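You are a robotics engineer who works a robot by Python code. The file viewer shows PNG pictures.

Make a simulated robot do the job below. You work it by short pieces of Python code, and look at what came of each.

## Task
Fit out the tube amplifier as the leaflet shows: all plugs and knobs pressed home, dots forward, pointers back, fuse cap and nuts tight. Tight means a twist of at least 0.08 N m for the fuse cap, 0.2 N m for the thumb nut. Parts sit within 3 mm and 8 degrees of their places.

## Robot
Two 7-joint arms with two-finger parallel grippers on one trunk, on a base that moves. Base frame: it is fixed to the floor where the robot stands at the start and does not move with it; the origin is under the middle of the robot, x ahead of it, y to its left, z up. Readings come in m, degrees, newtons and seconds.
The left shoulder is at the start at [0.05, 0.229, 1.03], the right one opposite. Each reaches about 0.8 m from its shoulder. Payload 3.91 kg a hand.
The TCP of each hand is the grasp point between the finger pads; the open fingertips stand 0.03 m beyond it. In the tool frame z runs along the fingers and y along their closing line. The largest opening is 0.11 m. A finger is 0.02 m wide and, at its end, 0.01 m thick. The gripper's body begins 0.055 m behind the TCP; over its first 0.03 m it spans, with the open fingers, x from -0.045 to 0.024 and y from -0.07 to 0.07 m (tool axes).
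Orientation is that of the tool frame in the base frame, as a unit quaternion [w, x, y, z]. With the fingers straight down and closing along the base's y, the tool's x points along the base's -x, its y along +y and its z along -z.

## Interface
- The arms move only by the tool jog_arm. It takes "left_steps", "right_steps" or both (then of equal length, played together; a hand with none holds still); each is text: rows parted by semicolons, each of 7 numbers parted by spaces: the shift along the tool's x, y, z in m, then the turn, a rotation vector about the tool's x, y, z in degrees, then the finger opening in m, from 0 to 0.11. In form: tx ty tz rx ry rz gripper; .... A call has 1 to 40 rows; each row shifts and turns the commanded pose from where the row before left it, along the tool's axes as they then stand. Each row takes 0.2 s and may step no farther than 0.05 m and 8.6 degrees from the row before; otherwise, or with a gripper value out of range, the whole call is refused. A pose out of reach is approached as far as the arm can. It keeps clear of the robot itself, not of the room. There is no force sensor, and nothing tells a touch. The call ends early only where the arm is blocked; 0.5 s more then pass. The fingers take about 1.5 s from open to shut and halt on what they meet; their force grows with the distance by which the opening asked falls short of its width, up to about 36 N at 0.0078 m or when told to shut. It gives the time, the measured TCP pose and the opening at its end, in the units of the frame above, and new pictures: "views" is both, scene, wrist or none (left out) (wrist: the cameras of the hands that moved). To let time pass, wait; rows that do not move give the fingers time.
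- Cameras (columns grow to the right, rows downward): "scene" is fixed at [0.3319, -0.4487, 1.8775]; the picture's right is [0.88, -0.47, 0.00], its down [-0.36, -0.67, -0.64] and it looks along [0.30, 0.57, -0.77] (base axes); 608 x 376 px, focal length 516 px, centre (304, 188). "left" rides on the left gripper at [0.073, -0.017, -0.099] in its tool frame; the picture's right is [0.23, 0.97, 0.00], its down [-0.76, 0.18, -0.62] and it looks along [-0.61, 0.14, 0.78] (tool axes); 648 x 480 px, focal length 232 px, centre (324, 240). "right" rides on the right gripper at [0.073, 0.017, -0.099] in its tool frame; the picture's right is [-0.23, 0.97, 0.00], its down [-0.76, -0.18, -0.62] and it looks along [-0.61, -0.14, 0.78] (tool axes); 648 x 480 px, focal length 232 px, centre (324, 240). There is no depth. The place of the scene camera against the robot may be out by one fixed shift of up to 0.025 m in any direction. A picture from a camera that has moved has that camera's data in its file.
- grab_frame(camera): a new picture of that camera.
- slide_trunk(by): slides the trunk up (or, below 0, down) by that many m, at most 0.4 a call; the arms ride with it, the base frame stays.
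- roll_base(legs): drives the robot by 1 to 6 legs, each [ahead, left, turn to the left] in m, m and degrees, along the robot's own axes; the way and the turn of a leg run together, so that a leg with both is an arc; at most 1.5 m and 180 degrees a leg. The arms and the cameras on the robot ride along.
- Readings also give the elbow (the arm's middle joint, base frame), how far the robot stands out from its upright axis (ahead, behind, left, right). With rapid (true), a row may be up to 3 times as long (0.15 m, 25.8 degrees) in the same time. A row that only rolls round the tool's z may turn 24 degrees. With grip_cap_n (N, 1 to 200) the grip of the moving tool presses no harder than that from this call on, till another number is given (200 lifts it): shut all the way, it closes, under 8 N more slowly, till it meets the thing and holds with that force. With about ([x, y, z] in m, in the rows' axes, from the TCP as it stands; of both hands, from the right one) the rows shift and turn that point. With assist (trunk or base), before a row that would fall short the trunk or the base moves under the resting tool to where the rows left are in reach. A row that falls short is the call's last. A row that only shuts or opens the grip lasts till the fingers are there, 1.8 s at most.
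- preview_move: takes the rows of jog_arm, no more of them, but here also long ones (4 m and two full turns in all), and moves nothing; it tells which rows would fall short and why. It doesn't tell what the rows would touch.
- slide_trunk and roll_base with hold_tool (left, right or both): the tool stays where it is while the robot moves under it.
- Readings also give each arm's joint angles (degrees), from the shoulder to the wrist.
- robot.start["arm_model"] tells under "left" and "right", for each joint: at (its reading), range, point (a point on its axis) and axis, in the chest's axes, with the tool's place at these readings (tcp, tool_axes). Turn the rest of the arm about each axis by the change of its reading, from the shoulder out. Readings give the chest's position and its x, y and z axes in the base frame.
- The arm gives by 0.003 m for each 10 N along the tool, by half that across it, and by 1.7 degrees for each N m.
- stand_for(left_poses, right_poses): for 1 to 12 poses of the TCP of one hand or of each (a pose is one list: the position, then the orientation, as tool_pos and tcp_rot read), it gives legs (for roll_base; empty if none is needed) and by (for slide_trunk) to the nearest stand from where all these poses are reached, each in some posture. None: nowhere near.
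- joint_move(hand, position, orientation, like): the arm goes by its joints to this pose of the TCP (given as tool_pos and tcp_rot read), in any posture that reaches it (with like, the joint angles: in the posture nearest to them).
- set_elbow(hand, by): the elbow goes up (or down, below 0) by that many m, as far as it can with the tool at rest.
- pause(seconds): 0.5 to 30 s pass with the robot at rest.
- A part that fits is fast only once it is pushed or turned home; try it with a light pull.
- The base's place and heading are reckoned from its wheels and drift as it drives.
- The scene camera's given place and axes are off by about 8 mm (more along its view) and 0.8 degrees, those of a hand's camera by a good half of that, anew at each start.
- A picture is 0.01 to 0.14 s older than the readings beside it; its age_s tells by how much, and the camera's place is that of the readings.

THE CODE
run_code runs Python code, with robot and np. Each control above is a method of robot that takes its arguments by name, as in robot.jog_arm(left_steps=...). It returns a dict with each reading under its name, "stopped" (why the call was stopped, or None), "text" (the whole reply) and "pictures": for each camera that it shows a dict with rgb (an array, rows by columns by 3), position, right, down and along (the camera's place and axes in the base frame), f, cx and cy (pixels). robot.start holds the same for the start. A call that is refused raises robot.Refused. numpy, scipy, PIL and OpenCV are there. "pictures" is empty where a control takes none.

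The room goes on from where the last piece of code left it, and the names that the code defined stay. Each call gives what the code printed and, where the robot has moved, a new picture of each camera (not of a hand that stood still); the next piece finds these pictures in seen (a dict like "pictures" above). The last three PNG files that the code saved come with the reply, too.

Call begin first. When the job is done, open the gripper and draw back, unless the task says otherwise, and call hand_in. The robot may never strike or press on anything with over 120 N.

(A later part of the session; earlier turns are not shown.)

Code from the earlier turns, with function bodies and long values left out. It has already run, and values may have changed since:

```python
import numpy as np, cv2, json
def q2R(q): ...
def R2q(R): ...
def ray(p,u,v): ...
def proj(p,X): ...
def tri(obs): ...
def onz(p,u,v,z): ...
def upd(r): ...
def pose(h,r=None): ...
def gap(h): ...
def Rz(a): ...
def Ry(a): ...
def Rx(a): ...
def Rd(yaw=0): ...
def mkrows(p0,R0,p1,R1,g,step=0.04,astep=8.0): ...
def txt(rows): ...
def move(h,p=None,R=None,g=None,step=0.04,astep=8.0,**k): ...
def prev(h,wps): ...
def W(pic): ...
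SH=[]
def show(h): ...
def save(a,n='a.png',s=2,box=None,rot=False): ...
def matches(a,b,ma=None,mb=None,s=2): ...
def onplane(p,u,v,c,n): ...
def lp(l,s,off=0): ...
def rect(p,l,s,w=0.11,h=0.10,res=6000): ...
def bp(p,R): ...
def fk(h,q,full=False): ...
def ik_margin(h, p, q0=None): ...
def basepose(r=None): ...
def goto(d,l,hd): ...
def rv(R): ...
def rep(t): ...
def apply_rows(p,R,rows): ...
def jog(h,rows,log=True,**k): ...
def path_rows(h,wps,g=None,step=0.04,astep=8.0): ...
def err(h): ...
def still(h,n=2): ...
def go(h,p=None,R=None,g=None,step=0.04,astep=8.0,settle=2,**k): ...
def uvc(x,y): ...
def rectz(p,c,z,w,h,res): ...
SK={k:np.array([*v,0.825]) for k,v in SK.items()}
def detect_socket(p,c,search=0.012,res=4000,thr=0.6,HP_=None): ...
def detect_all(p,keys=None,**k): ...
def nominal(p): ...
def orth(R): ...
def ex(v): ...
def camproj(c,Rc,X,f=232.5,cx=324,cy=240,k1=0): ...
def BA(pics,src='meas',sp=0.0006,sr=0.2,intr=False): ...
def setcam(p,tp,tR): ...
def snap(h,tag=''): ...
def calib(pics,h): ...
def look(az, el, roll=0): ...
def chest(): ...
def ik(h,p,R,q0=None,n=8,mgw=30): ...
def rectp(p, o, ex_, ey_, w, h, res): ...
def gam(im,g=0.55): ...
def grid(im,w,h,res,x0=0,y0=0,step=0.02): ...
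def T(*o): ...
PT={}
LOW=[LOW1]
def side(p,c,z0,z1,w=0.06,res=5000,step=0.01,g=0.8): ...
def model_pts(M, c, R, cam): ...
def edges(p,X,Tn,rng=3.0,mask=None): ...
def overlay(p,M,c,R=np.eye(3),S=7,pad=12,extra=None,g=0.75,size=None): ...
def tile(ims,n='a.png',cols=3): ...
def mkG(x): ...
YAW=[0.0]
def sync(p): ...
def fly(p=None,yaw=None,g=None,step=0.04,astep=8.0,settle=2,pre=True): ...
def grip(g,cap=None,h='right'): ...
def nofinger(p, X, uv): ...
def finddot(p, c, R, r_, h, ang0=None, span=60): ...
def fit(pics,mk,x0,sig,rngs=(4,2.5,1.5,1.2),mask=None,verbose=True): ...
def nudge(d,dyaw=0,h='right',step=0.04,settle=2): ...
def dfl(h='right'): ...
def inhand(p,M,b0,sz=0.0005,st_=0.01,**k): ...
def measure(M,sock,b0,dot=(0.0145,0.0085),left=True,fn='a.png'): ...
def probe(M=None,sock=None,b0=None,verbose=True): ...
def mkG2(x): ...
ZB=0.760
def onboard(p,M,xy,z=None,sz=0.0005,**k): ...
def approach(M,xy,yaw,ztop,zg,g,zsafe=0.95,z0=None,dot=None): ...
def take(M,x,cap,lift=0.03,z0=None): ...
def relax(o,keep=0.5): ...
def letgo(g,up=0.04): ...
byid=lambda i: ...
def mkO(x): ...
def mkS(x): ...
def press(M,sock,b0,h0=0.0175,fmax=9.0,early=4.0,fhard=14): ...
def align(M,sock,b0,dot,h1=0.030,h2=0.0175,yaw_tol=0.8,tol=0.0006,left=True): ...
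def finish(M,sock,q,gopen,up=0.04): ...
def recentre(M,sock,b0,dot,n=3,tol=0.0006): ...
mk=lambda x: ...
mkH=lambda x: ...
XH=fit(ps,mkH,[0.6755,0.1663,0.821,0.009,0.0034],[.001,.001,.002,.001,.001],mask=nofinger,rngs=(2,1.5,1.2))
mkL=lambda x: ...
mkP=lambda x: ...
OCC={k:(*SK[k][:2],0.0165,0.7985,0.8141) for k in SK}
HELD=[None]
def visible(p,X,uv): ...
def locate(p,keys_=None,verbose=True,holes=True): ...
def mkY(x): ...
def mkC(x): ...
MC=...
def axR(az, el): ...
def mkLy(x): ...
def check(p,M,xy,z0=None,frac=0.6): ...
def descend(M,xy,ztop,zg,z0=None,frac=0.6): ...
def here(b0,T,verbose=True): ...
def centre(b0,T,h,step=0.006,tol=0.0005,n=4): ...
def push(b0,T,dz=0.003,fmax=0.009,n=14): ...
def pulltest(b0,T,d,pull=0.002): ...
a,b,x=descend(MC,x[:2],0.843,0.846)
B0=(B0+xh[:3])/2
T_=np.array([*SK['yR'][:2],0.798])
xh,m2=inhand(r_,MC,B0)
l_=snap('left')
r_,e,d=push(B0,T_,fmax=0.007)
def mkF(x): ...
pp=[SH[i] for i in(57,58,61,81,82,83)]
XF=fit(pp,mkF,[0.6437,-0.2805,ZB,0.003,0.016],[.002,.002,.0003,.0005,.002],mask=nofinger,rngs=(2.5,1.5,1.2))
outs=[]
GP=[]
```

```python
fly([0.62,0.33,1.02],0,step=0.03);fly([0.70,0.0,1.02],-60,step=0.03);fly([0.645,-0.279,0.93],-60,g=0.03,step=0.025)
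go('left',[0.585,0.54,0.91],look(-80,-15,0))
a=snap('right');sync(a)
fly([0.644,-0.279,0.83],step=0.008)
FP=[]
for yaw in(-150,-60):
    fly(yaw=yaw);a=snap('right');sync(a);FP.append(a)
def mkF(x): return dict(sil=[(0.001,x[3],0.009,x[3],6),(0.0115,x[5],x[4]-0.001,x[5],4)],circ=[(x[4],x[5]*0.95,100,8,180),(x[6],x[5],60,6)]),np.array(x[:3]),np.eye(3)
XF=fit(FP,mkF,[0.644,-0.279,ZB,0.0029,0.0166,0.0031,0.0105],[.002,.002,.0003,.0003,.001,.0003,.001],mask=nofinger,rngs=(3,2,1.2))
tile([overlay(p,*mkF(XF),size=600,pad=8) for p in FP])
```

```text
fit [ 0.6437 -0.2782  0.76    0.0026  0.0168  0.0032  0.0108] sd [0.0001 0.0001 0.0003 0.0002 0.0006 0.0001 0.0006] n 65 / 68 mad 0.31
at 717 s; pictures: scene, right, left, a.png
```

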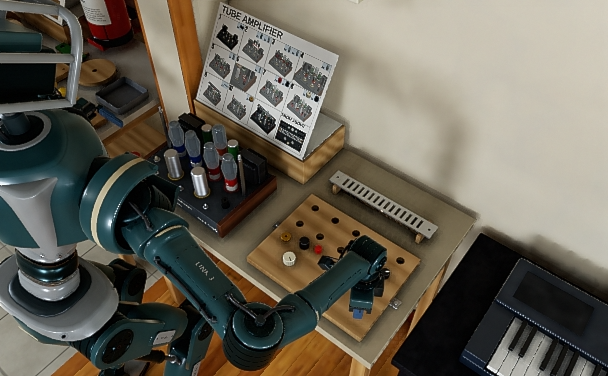

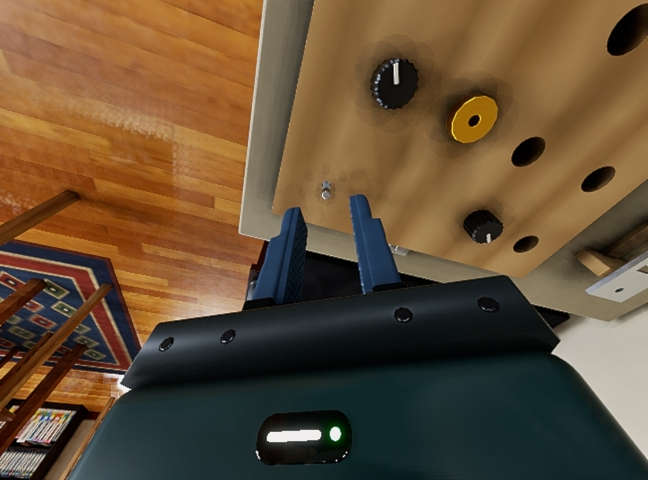

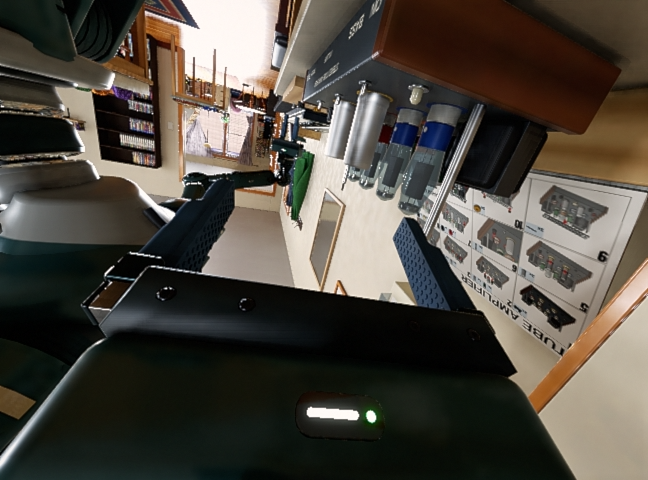

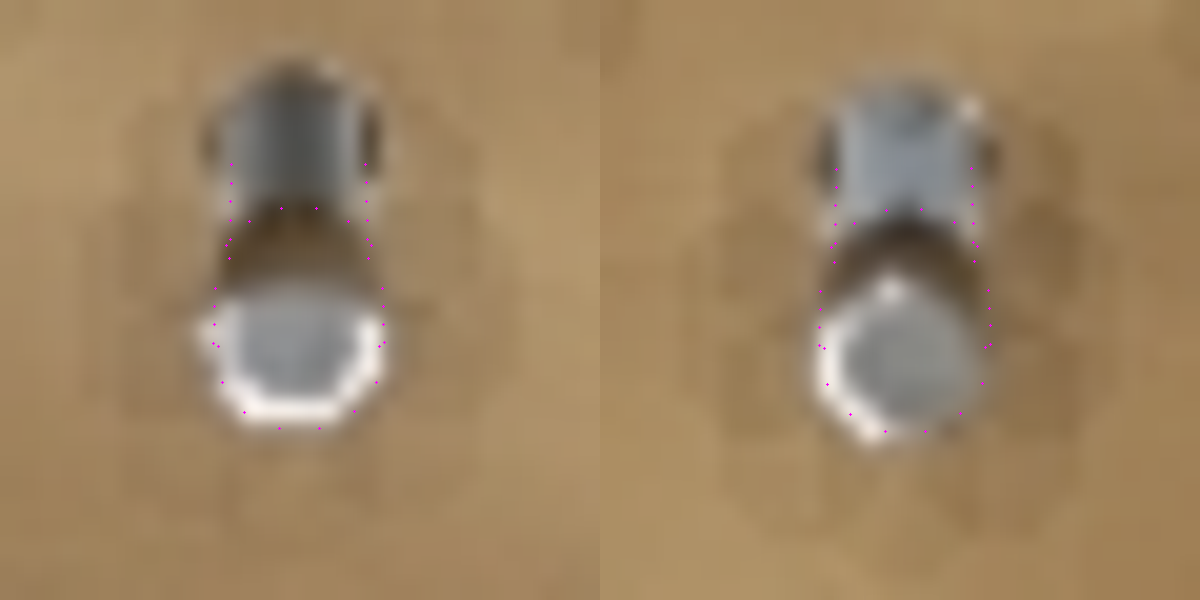

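```python
MF=dict(sil=[(0.001,0.0027,0.009,0.0027,6),(0.0115,0.0031,0.0158,0.0031,4)],circ=[(0.0168,0.003,100,8,180),(0.0105,0.0031,60,6)])
a,b,x=descend(MF,XF[:2],0.777,0.7985,frac=0.5)
grip(0.012)
d,xh,m,b0=take(MF,x,12,lift=0.03)
tile([overlay(b,MF,x,size=600,pad=16),overlay(d,*m,size=600,pad=16)])
```

```text
fit [ 0.6437 -0.2787  0.76  ] sd [0.0002 0.0003 0.0005] n 32 / 34 mad 0.26
fit [ 0.6432 -0.2788  0.76  ] sd [0.0002 0.0003 0.0005] n 32 / 34 mad 0.20
fit [ 0.6436 -0.2787  0.76  ] sd [0.0002 0.0004 0.0005] n 33 / 34 mad 0.18
offset [-0.26  0.26 -1.05]
gap 0.0054 (array([ 0.5, -0.2,  0.1]), array([ 0.03,  0.11, -0.04]))
fit [ 0.6442 -0.278   0.76  ] sd [0.0003 0.0006 0.0005] n 4 / 34 mad 0.21
inhand [ 0.5394  0.9246 39.5481]
(array([ 1.2, -0.4, -1.1]), array([-0.05,  0.03,  0.06]))
(array([-0.6, -0.6, -1.1]), array([-0.05,  0.03,  0.06])) 0.0054
fit [ 0.     -0.0002  0.0395  0.0002  0.0005] sd [0.0006 0.0003 0.0005 0.0099 0.01  ] n 7 / 34 mad 0.10
at 725 s; pictures: scene, right, a.png
```

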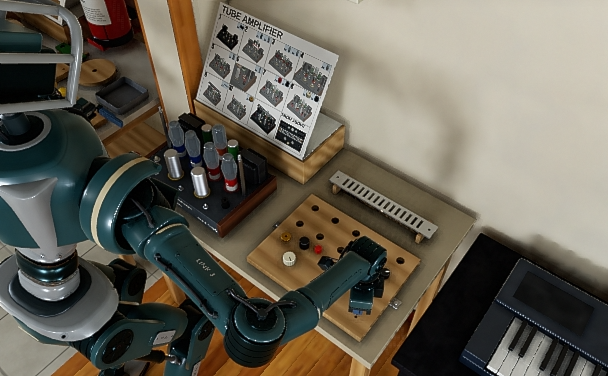

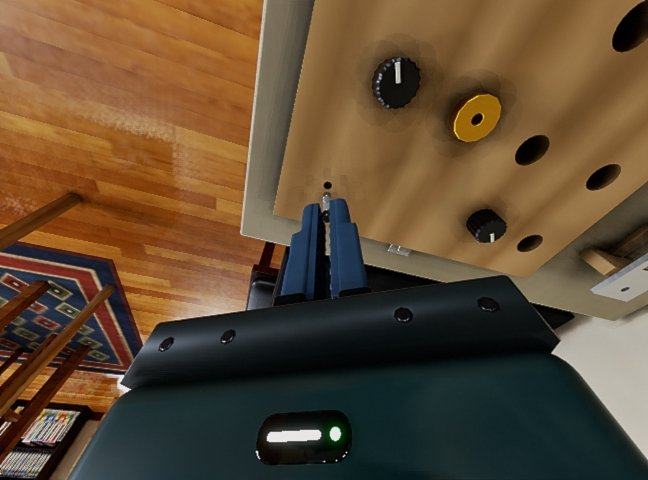

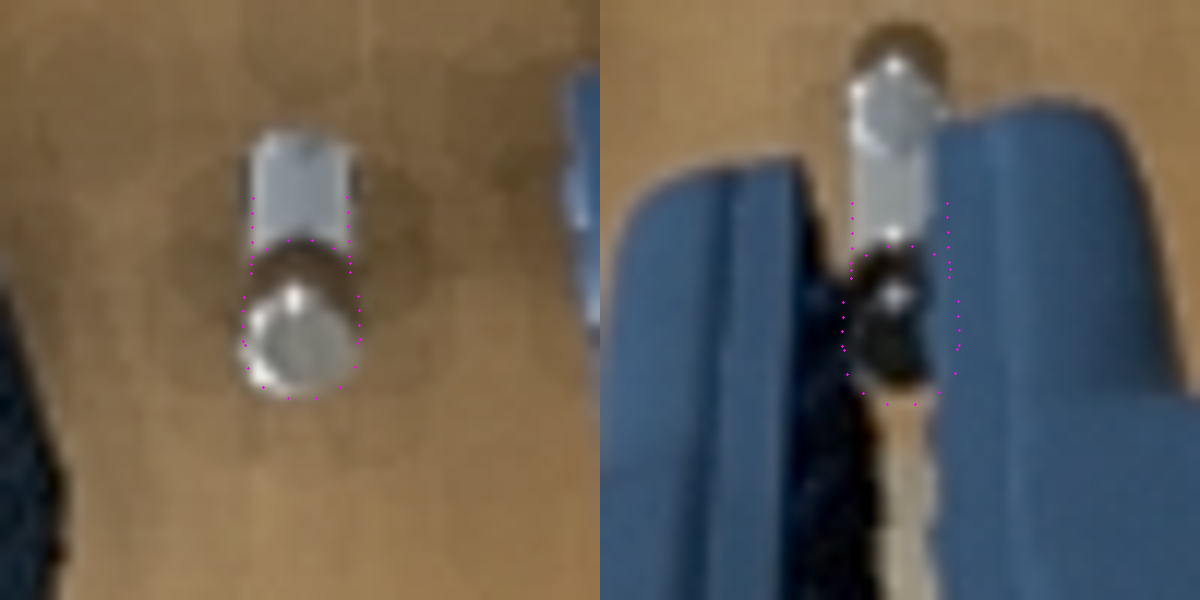

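```python
HELD[0]=(0.0035,0.02,0.053)
fly([0.645,-0.279,0.93],step=0.02);fly([0.69,0.0,1.03],-30,step=0.03);fly([0.60,0.40,1.03],0,step=0.03);fly([0.595,0.47,0.92],0,step=0.015)
FI=[];ims=[]
for yaw in(0,85):
    fly(yaw=yaw);b=snap('right');a=snap('left');FI.append((a,b))
    ims.append(side(a,b['vp'],b['vp'][2]-0.065,b['vp'][2]-0.015,0.04,14000,step=0.005));print(b['vp'])
fly(yaw=0)
tile(ims)
```

```text
[0.5971 0.4693 0.92  ]
[0.5973 0.4703 0.9189]
at 742 s; pictures: scene, right, a.png
```

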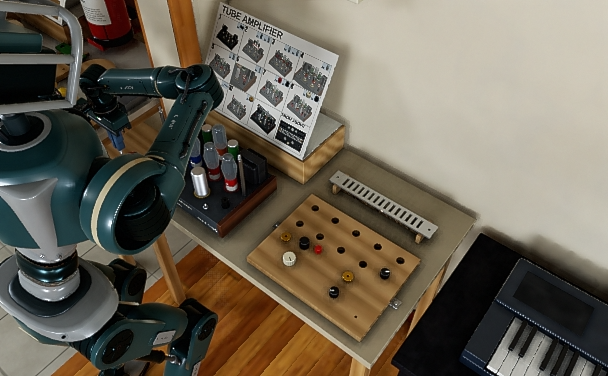

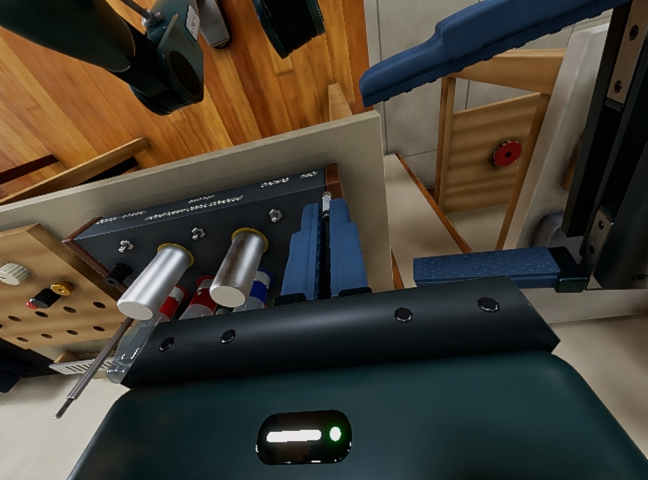

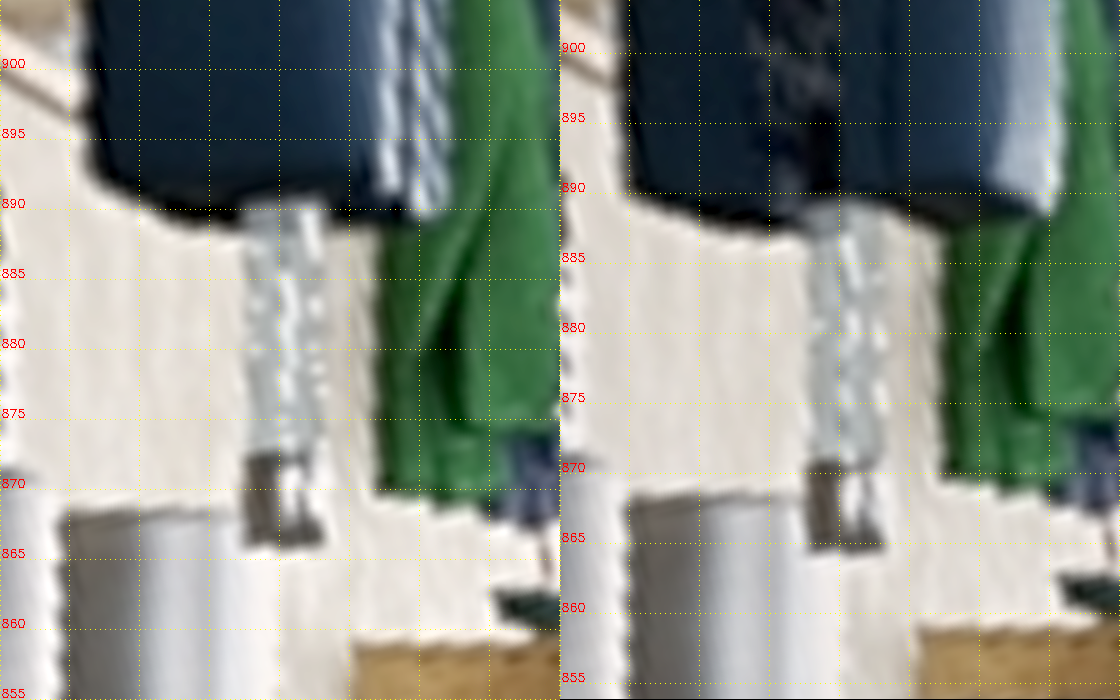

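```python
MF2=dict(sil=[(0.001,0.003,0.0055,0.003,4),(0.007,0.0028,0.014,0.0028,5)],circ=[(0.0,0.003,75,10)])
xh,m=inhand(d,MF2,[0,0,0.054],sz=0.0003,st_=0.003,rngs=(2,1.2))
B0=np.array([xh[0],xh[1],0.054]);TH_=XH[:3].copy()
fly([0.60,0.40,1.0],0,step=0.02);fly([0.65,0.17,1.0],5,step=0.03);fly([0.674,0.1665,0.93],5,step=0.012)
centre(B0,TH_,0.015,tol=0.001)
r_,e=centre(B0,TH_,0.003,step=0.004,tol=0.0004,n=5)
l_=snap('left')
tile([overlay(d,*m,size=500,pad=10),overlay(r_,MF2,r_['vp']+r_['vR']@B0,size=500,pad=18,g=0.5,extra=[TH_]),side(l_,TH_,0.80,0.86,0.06,8300,g=0.6)])
```

```text
fit [ 0.0006 -0.0001  0.054  -0.0001 -0.    ] sd [0.0003 0.0002 0.0003 0.003  0.003 ] n 19 / 28 mad 0.06
e [ 0.68  0.08 15.24] give [ 0.8 -0.2  0.2] rot [0.3  0.08 0.13] tilt [-0.09  0.3 ] gap 0.0054
e [ 0.04 -1.02  2.48] give [ 0.2 -0.7 -0.5] rot [-0.38  0.17  0.12] tilt [-0.17 -0.38] gap 0.0054
e [ 0.1  -1.07  2.01] give [ 0.1 -0.7 -0.5] rot [-0.07 -0.04  0.03] tilt [-0.13 -0.44] gap 0.0054
e [-0.64 -0.21  1.56] give [-0.7 -0.  -0.5] rot [ 0.12 -0.02 -0.01] tilt [-0.11 -0.32] gap 0.0054
e [-0.78 -0.09  2.61] give [-0.6 -0.   1. ] rot [-0.01  0.02 -0.02] tilt [-0.13 -0.32] gap 0.0054
e [ 0.88 -0.31  2.73] give [ 1.  -0.3  0.1] rot [-0.03 -0.1   0.03] tilt [-0.03 -0.36] gap 0.0054
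at 754 s; pictures: scene, right, a.png
```

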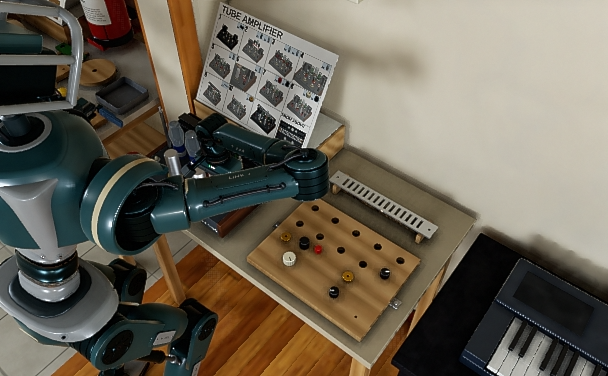

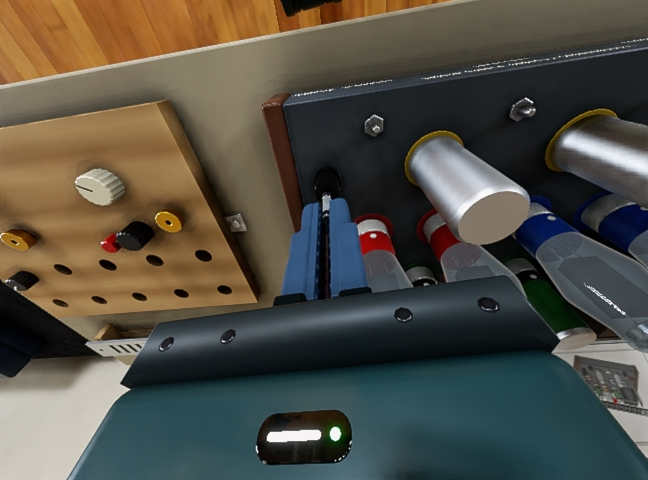

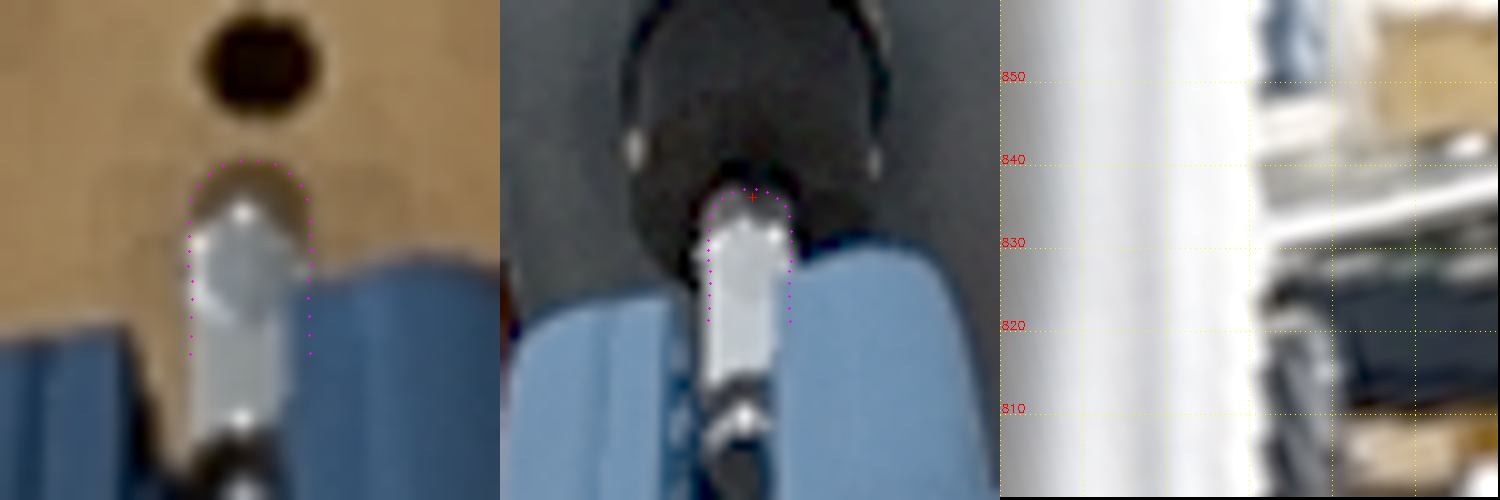

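```python
def fine(b0,T,h,tol=0.0004,n=10):
    # integrate small corrections into the command; do not re-sync on every reading
    for it in range(n):
        r_,e,d=here(b0,T)
        if np.linalg.norm(e[:2])<tol and abs(e[2]-h)<0.001: break
        nudge([-0.5*e[0],-0.5*e[1],0.6*(h-e[2])])
    return r_,e,d
r_,e,d_=fine(B0,TH_,0.0015)
sync(r_)
for i in range(4):
    nudge([0,0,-0.002],step=0.002);r_,e,d_=here(B0,TH_)
    if d_[2]>0.002: print('resists');break
tile([overlay(r_,MF2,r_['vp']+r_['vR']@B0,size=600,pad=18,g=0.5,extra=[TH_])])
```

```text
e [ 0.89 -0.31  2.74] give [ 0. -0.  0.] rot [-0. -0. -0.] tilt [-0.03 -0.36] gap 0.0054
e [0.24 0.39 1.61] give [-0.1  0.6 -0.4] rot [-0.07  0.06  0.02] tilt [-0.1  -0.42] gap 0.0054
e [0.23 0.44 1.81] give [-0.1  0.8 -0.1] rot [-0.01  0.04  0.02] tilt [-0.08 -0.37] gap 0.0054
e [0.24 0.47 1.75] give [0.1 1.1 0. ] rot [-0.02  0.04  0.01] tilt [-0.08 -0.38] gap 0.0054
e [0.16 0.44 1.8 ] give [0.1 1.3 0.2] rot [-0.02  0.04  0.  ] tilt [-0.08 -0.38] gap 0.0054
e [0.15 0.46 1.75] give [0.2 1.5 0.3] rot [-0.01  0.04  0.  ] tilt [-0.08 -0.37] gap 0.0054
e [ 0.09 -0.83  0.38] give [ 0.2  0.4 -0.9] rot [0.02 0.07 0.02] tilt [-0.11 -0.34] gap 0.0054
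e [0.16 0.27 1.47] give [ 0.3  1.1 -0.5] rot [ 0.03  0.05 -0.  ] tilt [-0.09 -0.33] gap 0.0054
e [0.21 0.39 0.08] give [0.1 0.1 0.6] rot [0.01 0.02 0.02] tilt [-0.1  -0.32] gap 0.0054
e [ 0.16  0.47 -2.26] give [0.1 0.2 0.3] rot [0.02 0.07 0.01] tilt [-0.16 -0.31] gap 0.0054
e [ 0.07  0.42 -4.16] give [-0.1  0.2  0.4] rot [-0.02  0.04 -0.03] tilt [-0.12 -0.35] gap 0.0054
e [ 0.1   0.41 -6.38] give [-0.1  0.1  0.1] rot [-0.01 -0.05 -0.03] tilt [-0.03 -0.34] gap 0.0054
at 761 s; pictures: scene, right, a.png
```

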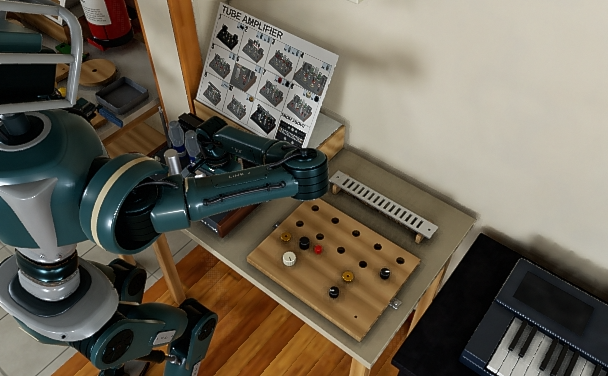

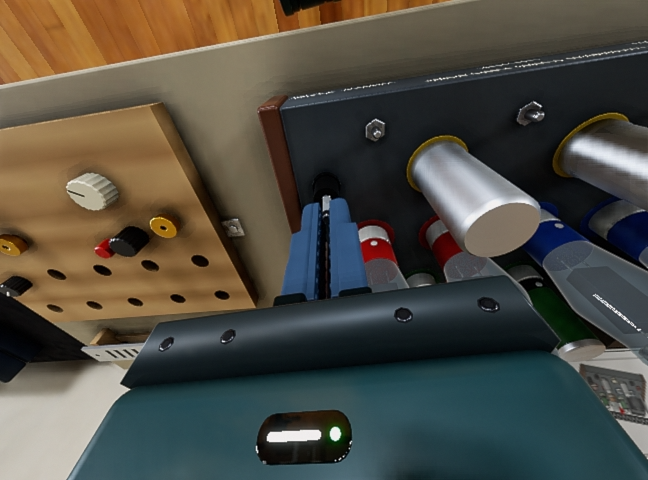

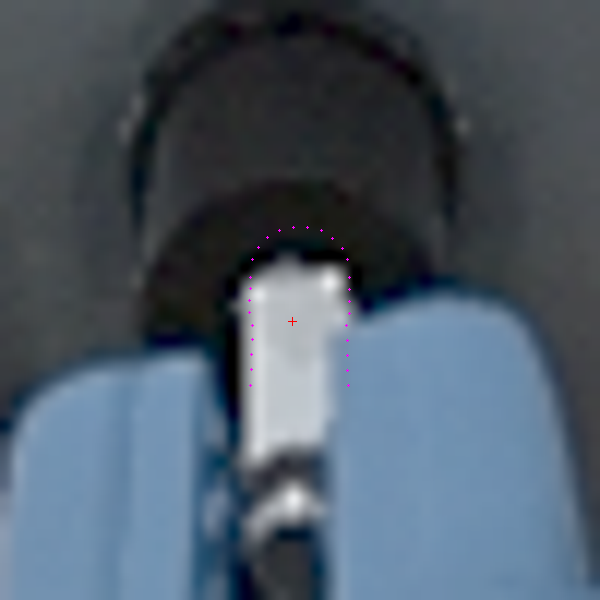

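```python
for i in range(10):
    nudge([0,0,-0.0025 if e[2]>-0.02 else -0.0015],step=0.0025);r_,e,d_=here(B0,TH_)
    if d_[2]>0.0022: print('resists');break
    if e[2]<-0.0225: break
tile([overlay(r_,MF2,r_['vp']+r_['vR']@B0,size=600,pad=22,g=0.5,extra=[TH_])])
```

```text
e [-0.01 -0.06 -8.34] give [-0.3 -0.3  0.7] rot [-0.   -0.14 -0.01] tilt [ 0.06 -0.34] gap 0.0054
e [ -0.55   0.45 -11.3 ] give [-0.7  0.3  0.2] rot [-0.07  0.03 -0.02] tilt [-0.11 -0.41] gap 0.0054
e [ -0.61  -0.03 -14.34] give [-0.8 -0.3 -0.3] rot [-0.02 -0.03  0.  ] tilt [-0.06 -0.35] gap 0.0054
e [ -0.63  -0.11 -16.09] give [-0.8 -0.3  0.4] rot [-0.12  0.01 -0.02] tilt [-0.1  -0.45] gap 0.0054
e [ -0.47  -0.08 -18.36] give [-0.7 -0.3  0.7] rot [-0.1  -0.02 -0.01] tilt [-0.07 -0.43] gap 0.0054
e [ -0.15   0.06 -20.18] give [-0.3 -0.1  1.3] rot [-0.07 -0.04  0.03] tilt [-0.05 -0.41] gap 0.0054
e [ -0.09   0.17 -20.22] give [-0.3 -0.   2.8] rot [-0.1  -0.03  0.03] tilt [-0.05 -0.43] gap 0.0054
resists
at 766 s; pictures: scene, right, a.png
```

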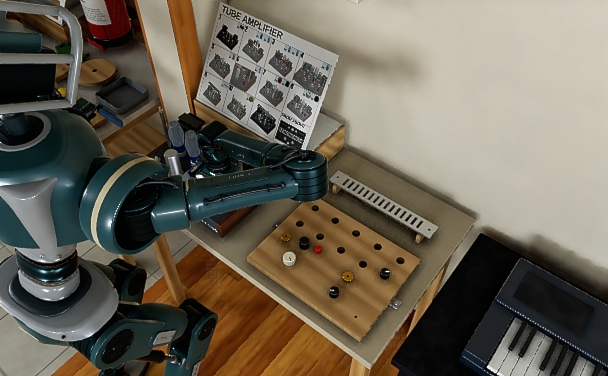

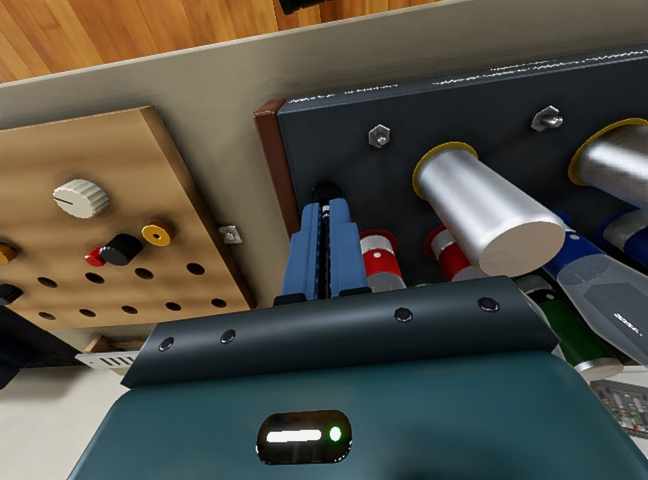

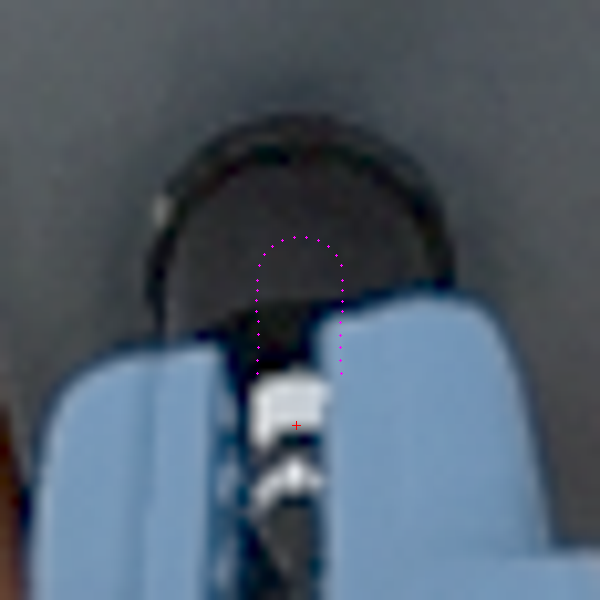

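```python
nudge([0,0,-0.0015],step=0.002);r_,e,d_=here(B0,TH_)
print('rose',pulltest(B0,TH_,d_,pull=0.0015)*1000)
r_,e,d_=here(B0,TH_)
HELD[0]=None
grip(0.016);a=snap('right');locate(a);sync(a)
nudge([0,0,0.03],step=0.006);b=snap('right');locate(b);sync(b)
cF=TH_+[0,0,-0.020+0.032-0.0168]
tile([overlay(a,MF,cF,size=600,pad=22,g=0.6),overlay(b,MF,cF,size=600,pad=22,g=0.6)])
```

```text
e [  0.45   0.41 -21.14] give [0.1 0.2 3.4] rot [-0.09 -0.17  0.05] tilt [ 0.09 -0.42] gap 0.0054
pull e [  0.17   0.32 -18.77] give [0.  0.1 0.9] rot [-0.07  0.03 -0.02] tilt [-0.11 -0.4 ] gap 0.0054
e [  0.5    0.05 -21.78] give [ 0.2 -0.1  4.4] rot [-0.12 -0.15 -0.03] tilt [ 0.06 -0.45] gap 0.0054
rose 3.015660319408253
e [ -0.14   0.13 -21.72] give [-0.3 -0.   0.6] rot [-0.1  -0.04  0.  ] tilt [-0.05 -0.43] gap 0.0054
locate holes 0 edges 110 d [0.06 0.46 0.04] sd [0.11 0.08 0.17] mad 0.13
locate holes 0 edges 114 d [0.22 1.06 0.73] sd [0.13 0.1  0.18] mad 0.15
at 772 s; pictures: scene, right, a.png
```

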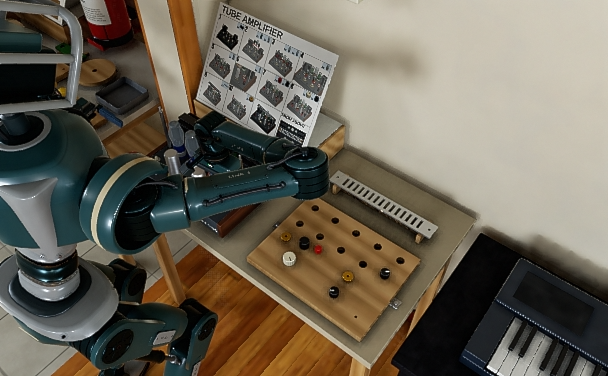

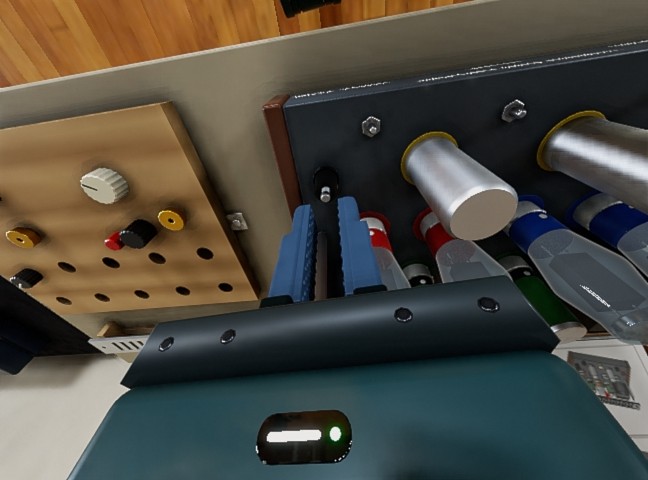

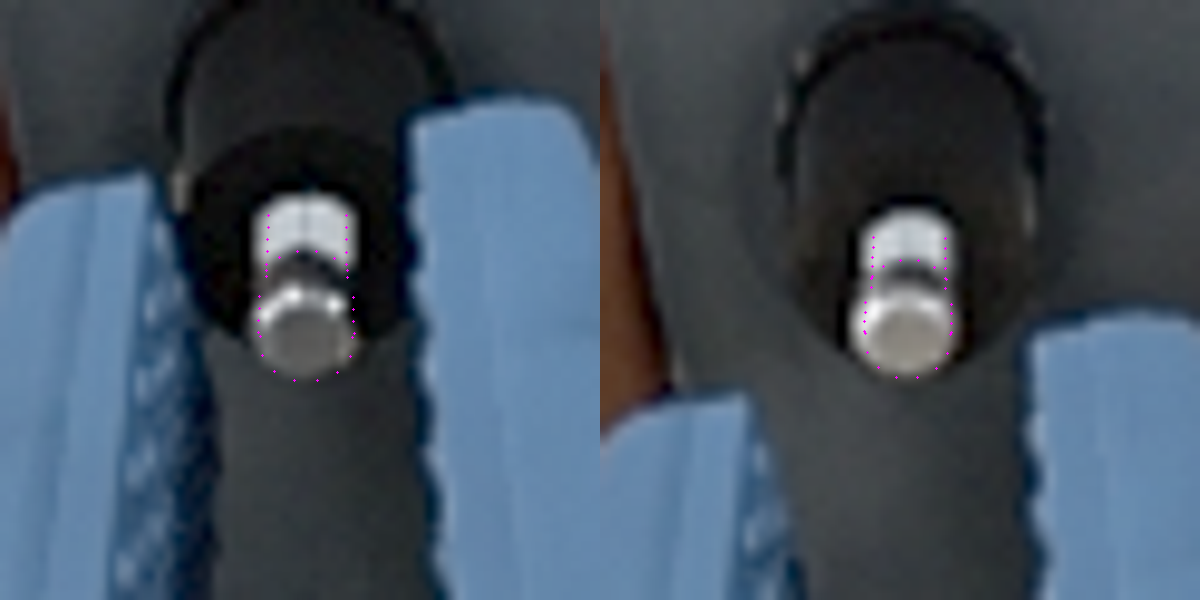

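```python
grip(0.0,20)
BT=np.array([0,0.004,0.030]);TF=TH_+[0,0,0.012]
centre(BT,TF,0.004,step=0.004,tol=0.001)
r_,e,d_=push(BT,TF,dz=0.002,fmax=0.005,n=7)
nudge([0,0,0.03],step=0.005);grip(0.03);b=snap('right');locate(b);sync(b)
tile([overlay(b,MF,cF,size=600,pad=22,g=0.6)])
```

```text
e [-0.08 -0.72  2.9 ] give [-0.  -0.9 -1.1] rot [0.25 0.05 0.12] tilt [-0.05  0.25] gap 0.0
e [ 0.14 -0.7   0.74] give [ 0.2 -0.  -0.2] rot [ 0.09 -0.02 -0.  ] tilt [-0.04  0.34] gap 0.0
e [1.13 0.12 0.05] give [1.2 0.8 1.1] rot [ 0.03 -0.04  0.07] tilt [-0.02  0.28] gap 0.0
e [ 0.91 -0.   -0.15] give [0.9 0.6 2.9] rot [ 0.14 -0.23  0.08] tilt [0.17 0.39] gap 0.0
e [ 1.61  0.76 -0.21] give [1.6 1.4 4.9] rot [ 0.2  -0.29  0.08] tilt [0.23 0.45] gap 0.0
e [ 1.09  0.1  -0.31] give [1.  0.6 6.8] rot [ 0.36 -0.32  0.09] tilt [0.27 0.6 ] gap 0.0
locate holes 0 edges 114 d [0.06 1.   0.29] sd [0.13 0.1  0.19] mad 0.13
at 782 s; pictures: scene, right, a.png
```

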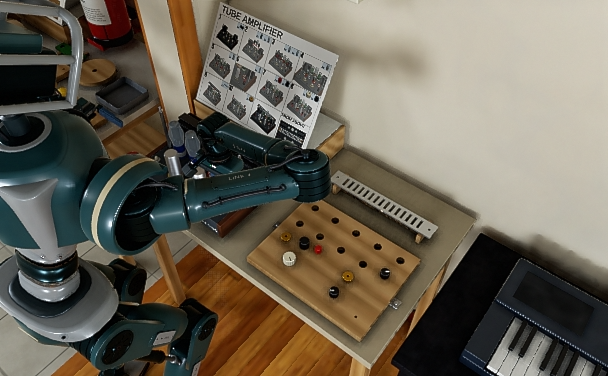

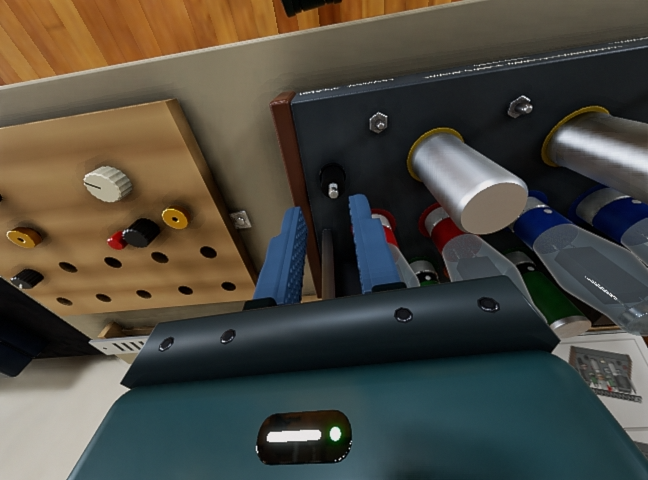

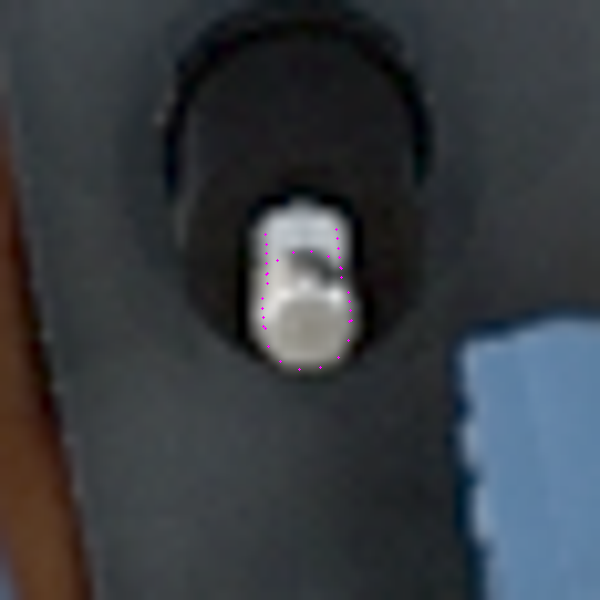

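```python
OCC['holder']=(0.6759,0.1665,0.0095,0.7985,0.8205)
fly([0.665,0.16,1.0],0,step=0.02);fly([0.70,0.0,1.0],0,step=0.03)
SP_=[]
for p,yaw in(([0.72,-0.05,0.88],0),([0.72,-0.08,0.87],-90),([0.70,-0.07,0.87],-180),([0.72,-0.22,0.87],-180),([0.72,-0.22,0.87],-90),([0.72,-0.22,0.87],-20)):
    fly(p,yaw,step=0.02);a=snap('right');sync(a);SP_.append(a)
def mkK(x): return dict(sil=[(0.002,x[3],x[4]-0.002,x[3],5)],circ=[(x[4],x[5],180,24),(0.0,x[3],70,10)]),np.array(x[:3]),np.eye(3)
XK={};ims=[]
for nm,r0,h0,ids in(('jewel',0.008,0.017,(0,1,2)),('cap',0.012,0.025,(0,1,2)),('cream',0.016,0.018,(0,1,2)),('knobF',0.0118,0.018,(3,4,5)),('knobB',0.0118,0.018,(3,4,5))):
    pp=[SP_[i] for i in ids]+[LOW[2]]*(nm!='knobB')
    XK[nm]=x=fit(pp,mkK,[*PT[nm][:2],ZB,r0,h0,r0-0.0005],[.002,.002,.0003,.001,.002,.001],mask=nofinger,rngs=(3,2,1.2))
    ims+=[overlay(p,*mkK(x),size=300,pad=6,g=0.6) for p in (pp+pp)[:4]]
tile(ims,'a.png',4)
```

```text
fit [ 0.7354 -0.0987  0.7601  0.0083  0.015   0.0083] sd [0.0001 0.0001 0.0002 0.0001 0.0003 0.0001] n 160 / 176 mad 0.39
fit [ 0.7266 -0.06    0.7601  0.0127  0.0241  0.0123] sd [0.0001 0.0001 0.0002 0.0001 0.0003 0.0001] n 153 / 176 mad 0.42
fit [ 0.6673 -0.0589  0.7601  0.0156  0.0175  0.0156] sd [0.0001 0.0001 0.0002 0.0001 0.0003 0.0001] n 159 / 176 mad 0.34
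fit [ 0.6602 -0.203   0.7602  0.0113  0.0167  0.0112] sd [0.0001 0.0001 0.0002 0.0001 0.0003 0.0001] n 155 / 176 mad 0.33
fit [ 0.7797 -0.2707  0.7598  0.0117  0.0155  0.0116] sd [0.0001 0.0002 0.0003 0.0001 0.0004 0.0001] n 113 / 132 mad 0.26
at 801 s; pictures: scene, right, a.png
```

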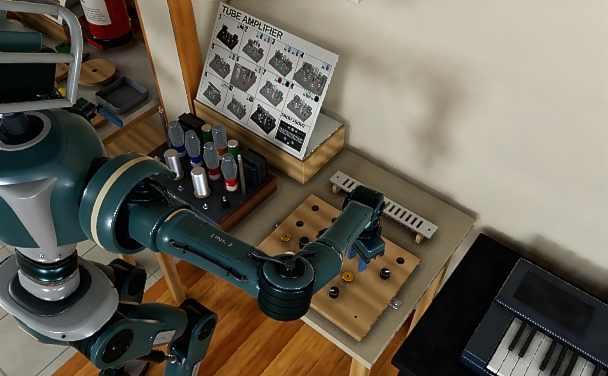

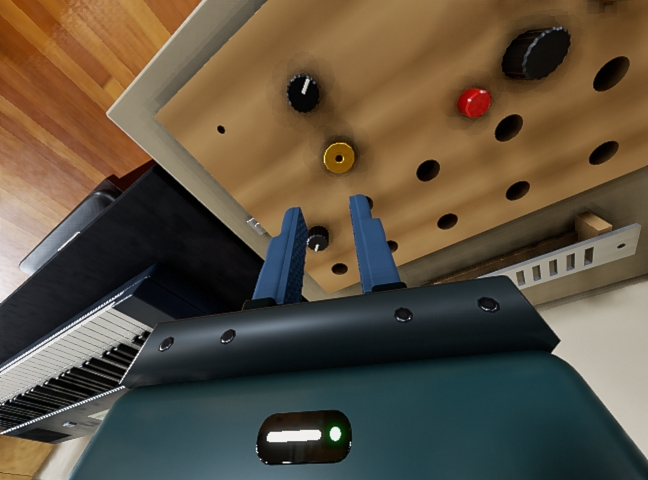

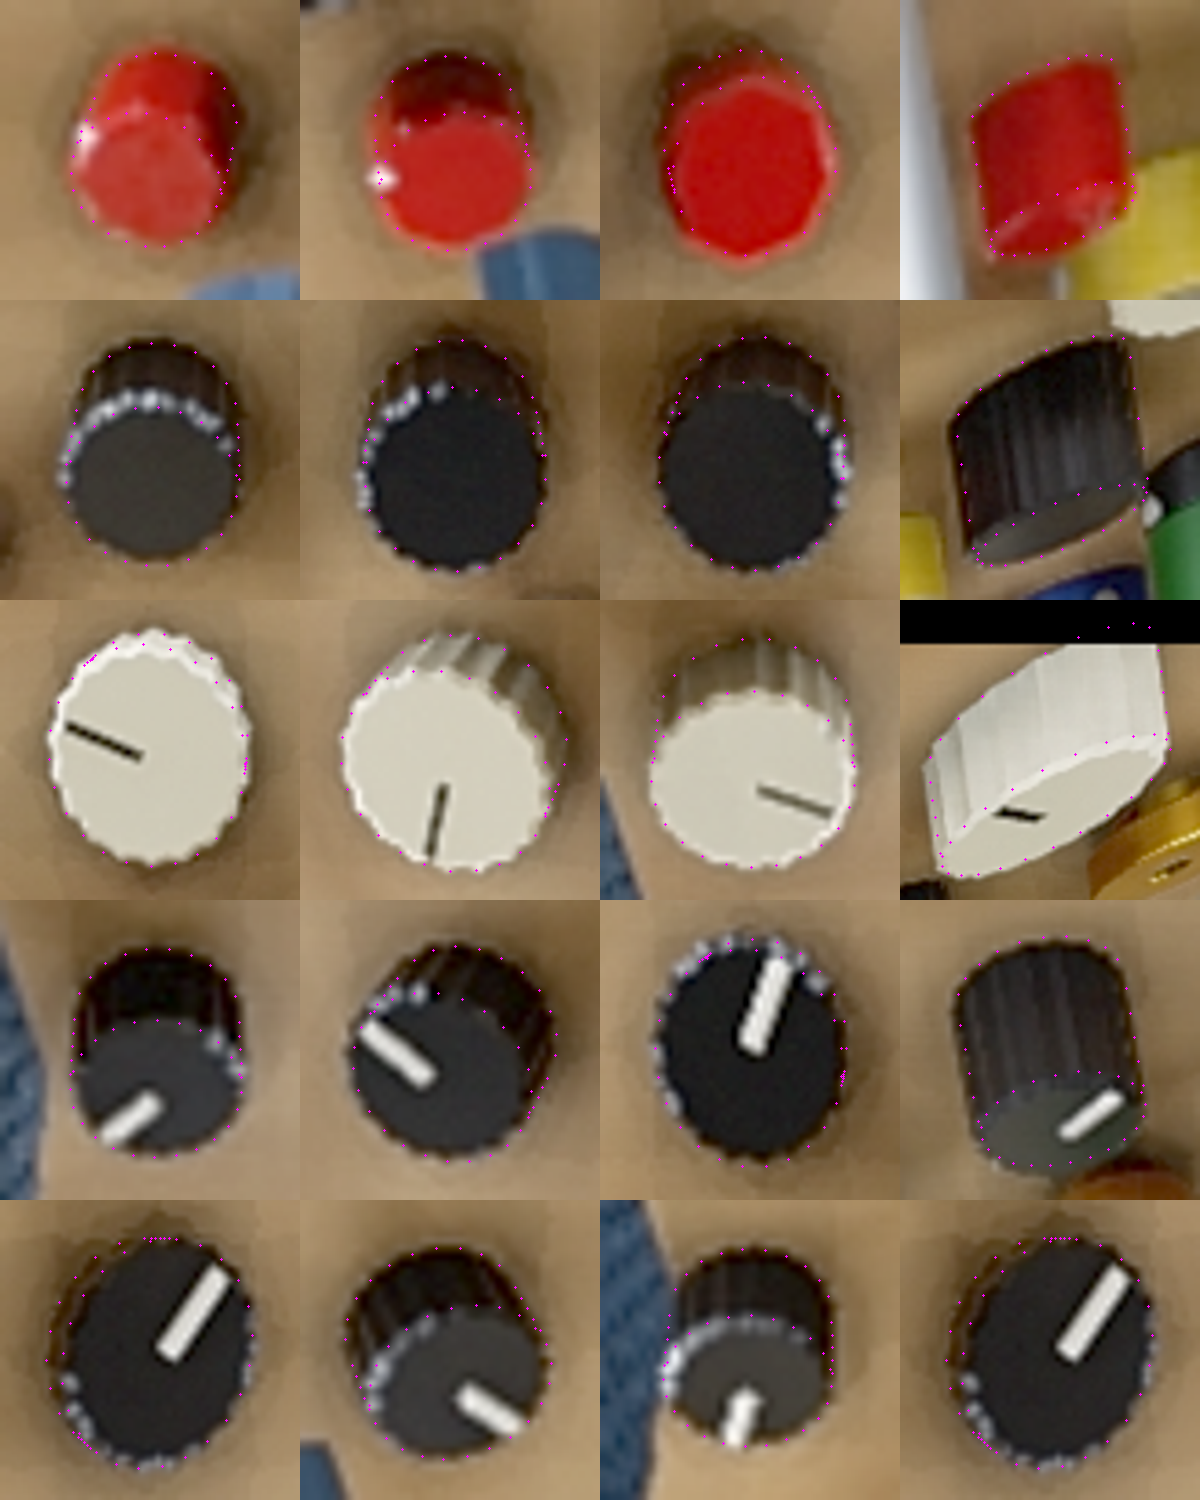

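```python
def pointer(p,c,z,r_,dark=False):
    w=2.4*r_;res=10000;im=rectz(p,c,z,w,w,res);g=im.astype(float).min(2) if not dark else -im.astype(float).mean(2)
    n=g.shape[0];xx,yy=np.meshgrid((np.arange(n)+.5)/res-w/2,(np.arange(n)+.5)/res-w/2);D,L=-yy,-xx
    ins=np.hypot(D,L)<0.80*r_;bg=np.median(g[ins]);wt=np.clip((g-bg)/(g[ins].max()-bg)-0.35,0,0.35)*ins
    nl,lab=cv2.connectedComponents((wt>0).astype(np.uint8));k=max(range(1,nl),key=lambda k:wt[lab==k].sum());wt=wt*(lab==k)
    m=np.array([(D*wt).sum(),(L*wt).sum()])/wt.sum()
    # line direction from mid-points of cross sections, away from the ends
    u=m/np.linalg.norm(m)
    for it in range(4):
        s=D*u[0]+L*u[1];t=-D*u[1]+L*u[0];ss=np.linspace(0.22*r_,0.70*r_,8);mid=[(t*wt)[abs(s-q)<0.0003].sum()/max(wt[abs(s-q)<0.0003].sum(),1e-9) for q in ss]
        a1=np.polyfit(ss,mid,1)[0];an=np.arctan2(u[1],u[0])+np.arctan(a1);u=np.array([np.cos(an),np.sin(an)])
    return np.degrees(np.arctan2(m[1],m[0])),np.degrees(an),im
ims=[]
for nm,ids in(('cream',(0,1,2)),('knobF',(3,4,5)),('knobB',(3,4,5))):
    x=XK[nm]
    for i in ids:
        M_=mkK(x)[0];xx=onboard(SP_[i],M_,x[:2],verbose=False);a1,a2,im=pointer(SP_[i],xx,xx[2]+x[4]+0.0003,x[3],nm=='cream');print(nm,round(a1,1),round(a2,1))
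    ims.append(cv2.resize(im,(300,300)))
for i in(0,1,2): ims.append(rectz(SP_[i],XK['jewel'],0.7755,0.025,0.025,12000))
tile(ims)
```

```text
cream -121.4 -124.3
cream -124.0 -124.7
cream -127.5 -124.1
knobF 131.9 122.3
knobF 133.9 121.3
knobF 127.7 121.3
knobB -52.7 -45.9
knobB -55.4 -46.1
knobB -46.8 -47.8
at 801 s; pictures: a.png
```

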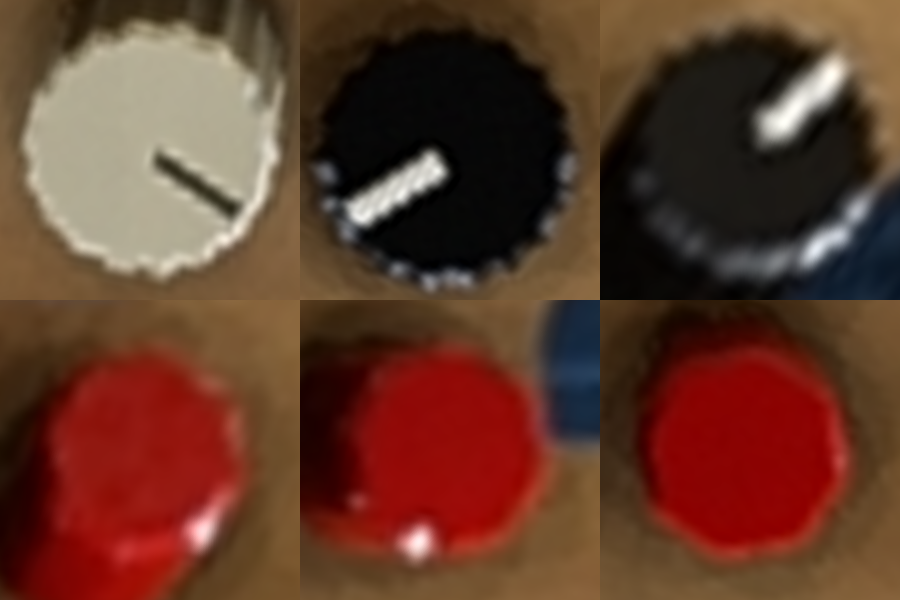

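```python
def descend(M,xy,ztop,zg,z0=None,frac=0.6,off=(0,0,0)):
    o=Rd(YAW[0])@np.array(off,float)
    a=snap('right');x=check(a,M,xy,z0,frac);sync(a)
    fly([x[0]-o[0],x[1]-o[1],ztop+0.042],step=0.008)
    a=snap('right');x=check(a,M,x,z0,frac);sync(a)
    fly([x[0]-o[0],x[1]-o[1],zg],step=0.005)
    b=snap('right');x=check(b,M,x,z0,frac);sync(b)
    for it in range(3):
        e=x-o-b['vp'];e[2]=zg-b['vp'][2];print('offset',(e*1000).round(2))
        if np.linalg.norm(e[:2])<0.0008 and abs(e[2])<0.0012: break
        nudge(e*0.8,step=0.003);b=snap('right');x=check(b,M,x,z0,frac);sync(b)
    return a,b,x
def MK(r_,h): return dict(sil=[(0.002,r_,h-0.002,r_,5)],circ=[(h,r_-0.0002,70,12,180),(0.0,r_,70,14)])
MJ=MK(0.0083,0.0157)
go('left',[0.58,0.57,0.90])
fly([0.735,-0.095,0.86],-90,g=0.036,step=0.02)
a,b,x=descend(MJ,XK['jewel'][:2],0.777,0.7965,off=(-0.004,0,0))
bpre=b['vR'].T@(x-b['vp']);print('pre',bpre*1000)
grip(0.024)
d,xh,m,b0=take(MJ,x,25,lift=0.03)
tile([overlay(b,MJ,x,size=600,pad=12),overlay(d,*m,size=600,pad=12)])
```

```text
fit [ 0.7356 -0.098   0.76  ] sd [0.0002 0.0003 0.0005] n 34 / 36 mad 0.19
fit [ 0.7359 -0.0968  0.7599] sd [0.0002 0.0003 0.0005] n 34 / 36 mad 0.25
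fit [ 0.7353 -0.0969  0.76  ] sd [0.0002 0.0004 0.0005] n 33 / 36 mad 0.29
offset [-0.05 -0.47 -0.6 ]
pre [-4.5282 -0.3189 37.1196]
gap 0.0169 (array([ 0.1, -0.6,  0.2]), array([ 0.07, -0.04,  0.05]))
fit [ 0.7359 -0.0968  0.7599] sd [0.0003 0.0004 0.0005] n 19 / 36 mad 0.30
inhand [-4.388   0.3049 37.0483]
(array([-0.1, -1. ,  2.1]), array([ 0.07, -0.04,  0.05]))
(array([-1. , -0.9,  0.2]), array([ 0.07, -0.04,  0.05])) 0.0169
fit [-0.0047  0.0001  0.0372 -0.     -0.0014] sd [0.0004 0.0003 0.0005 0.0099 0.0099] n 20 / 36 mad 0.37
at 812 s; pictures: scene, right, left, a.png
```

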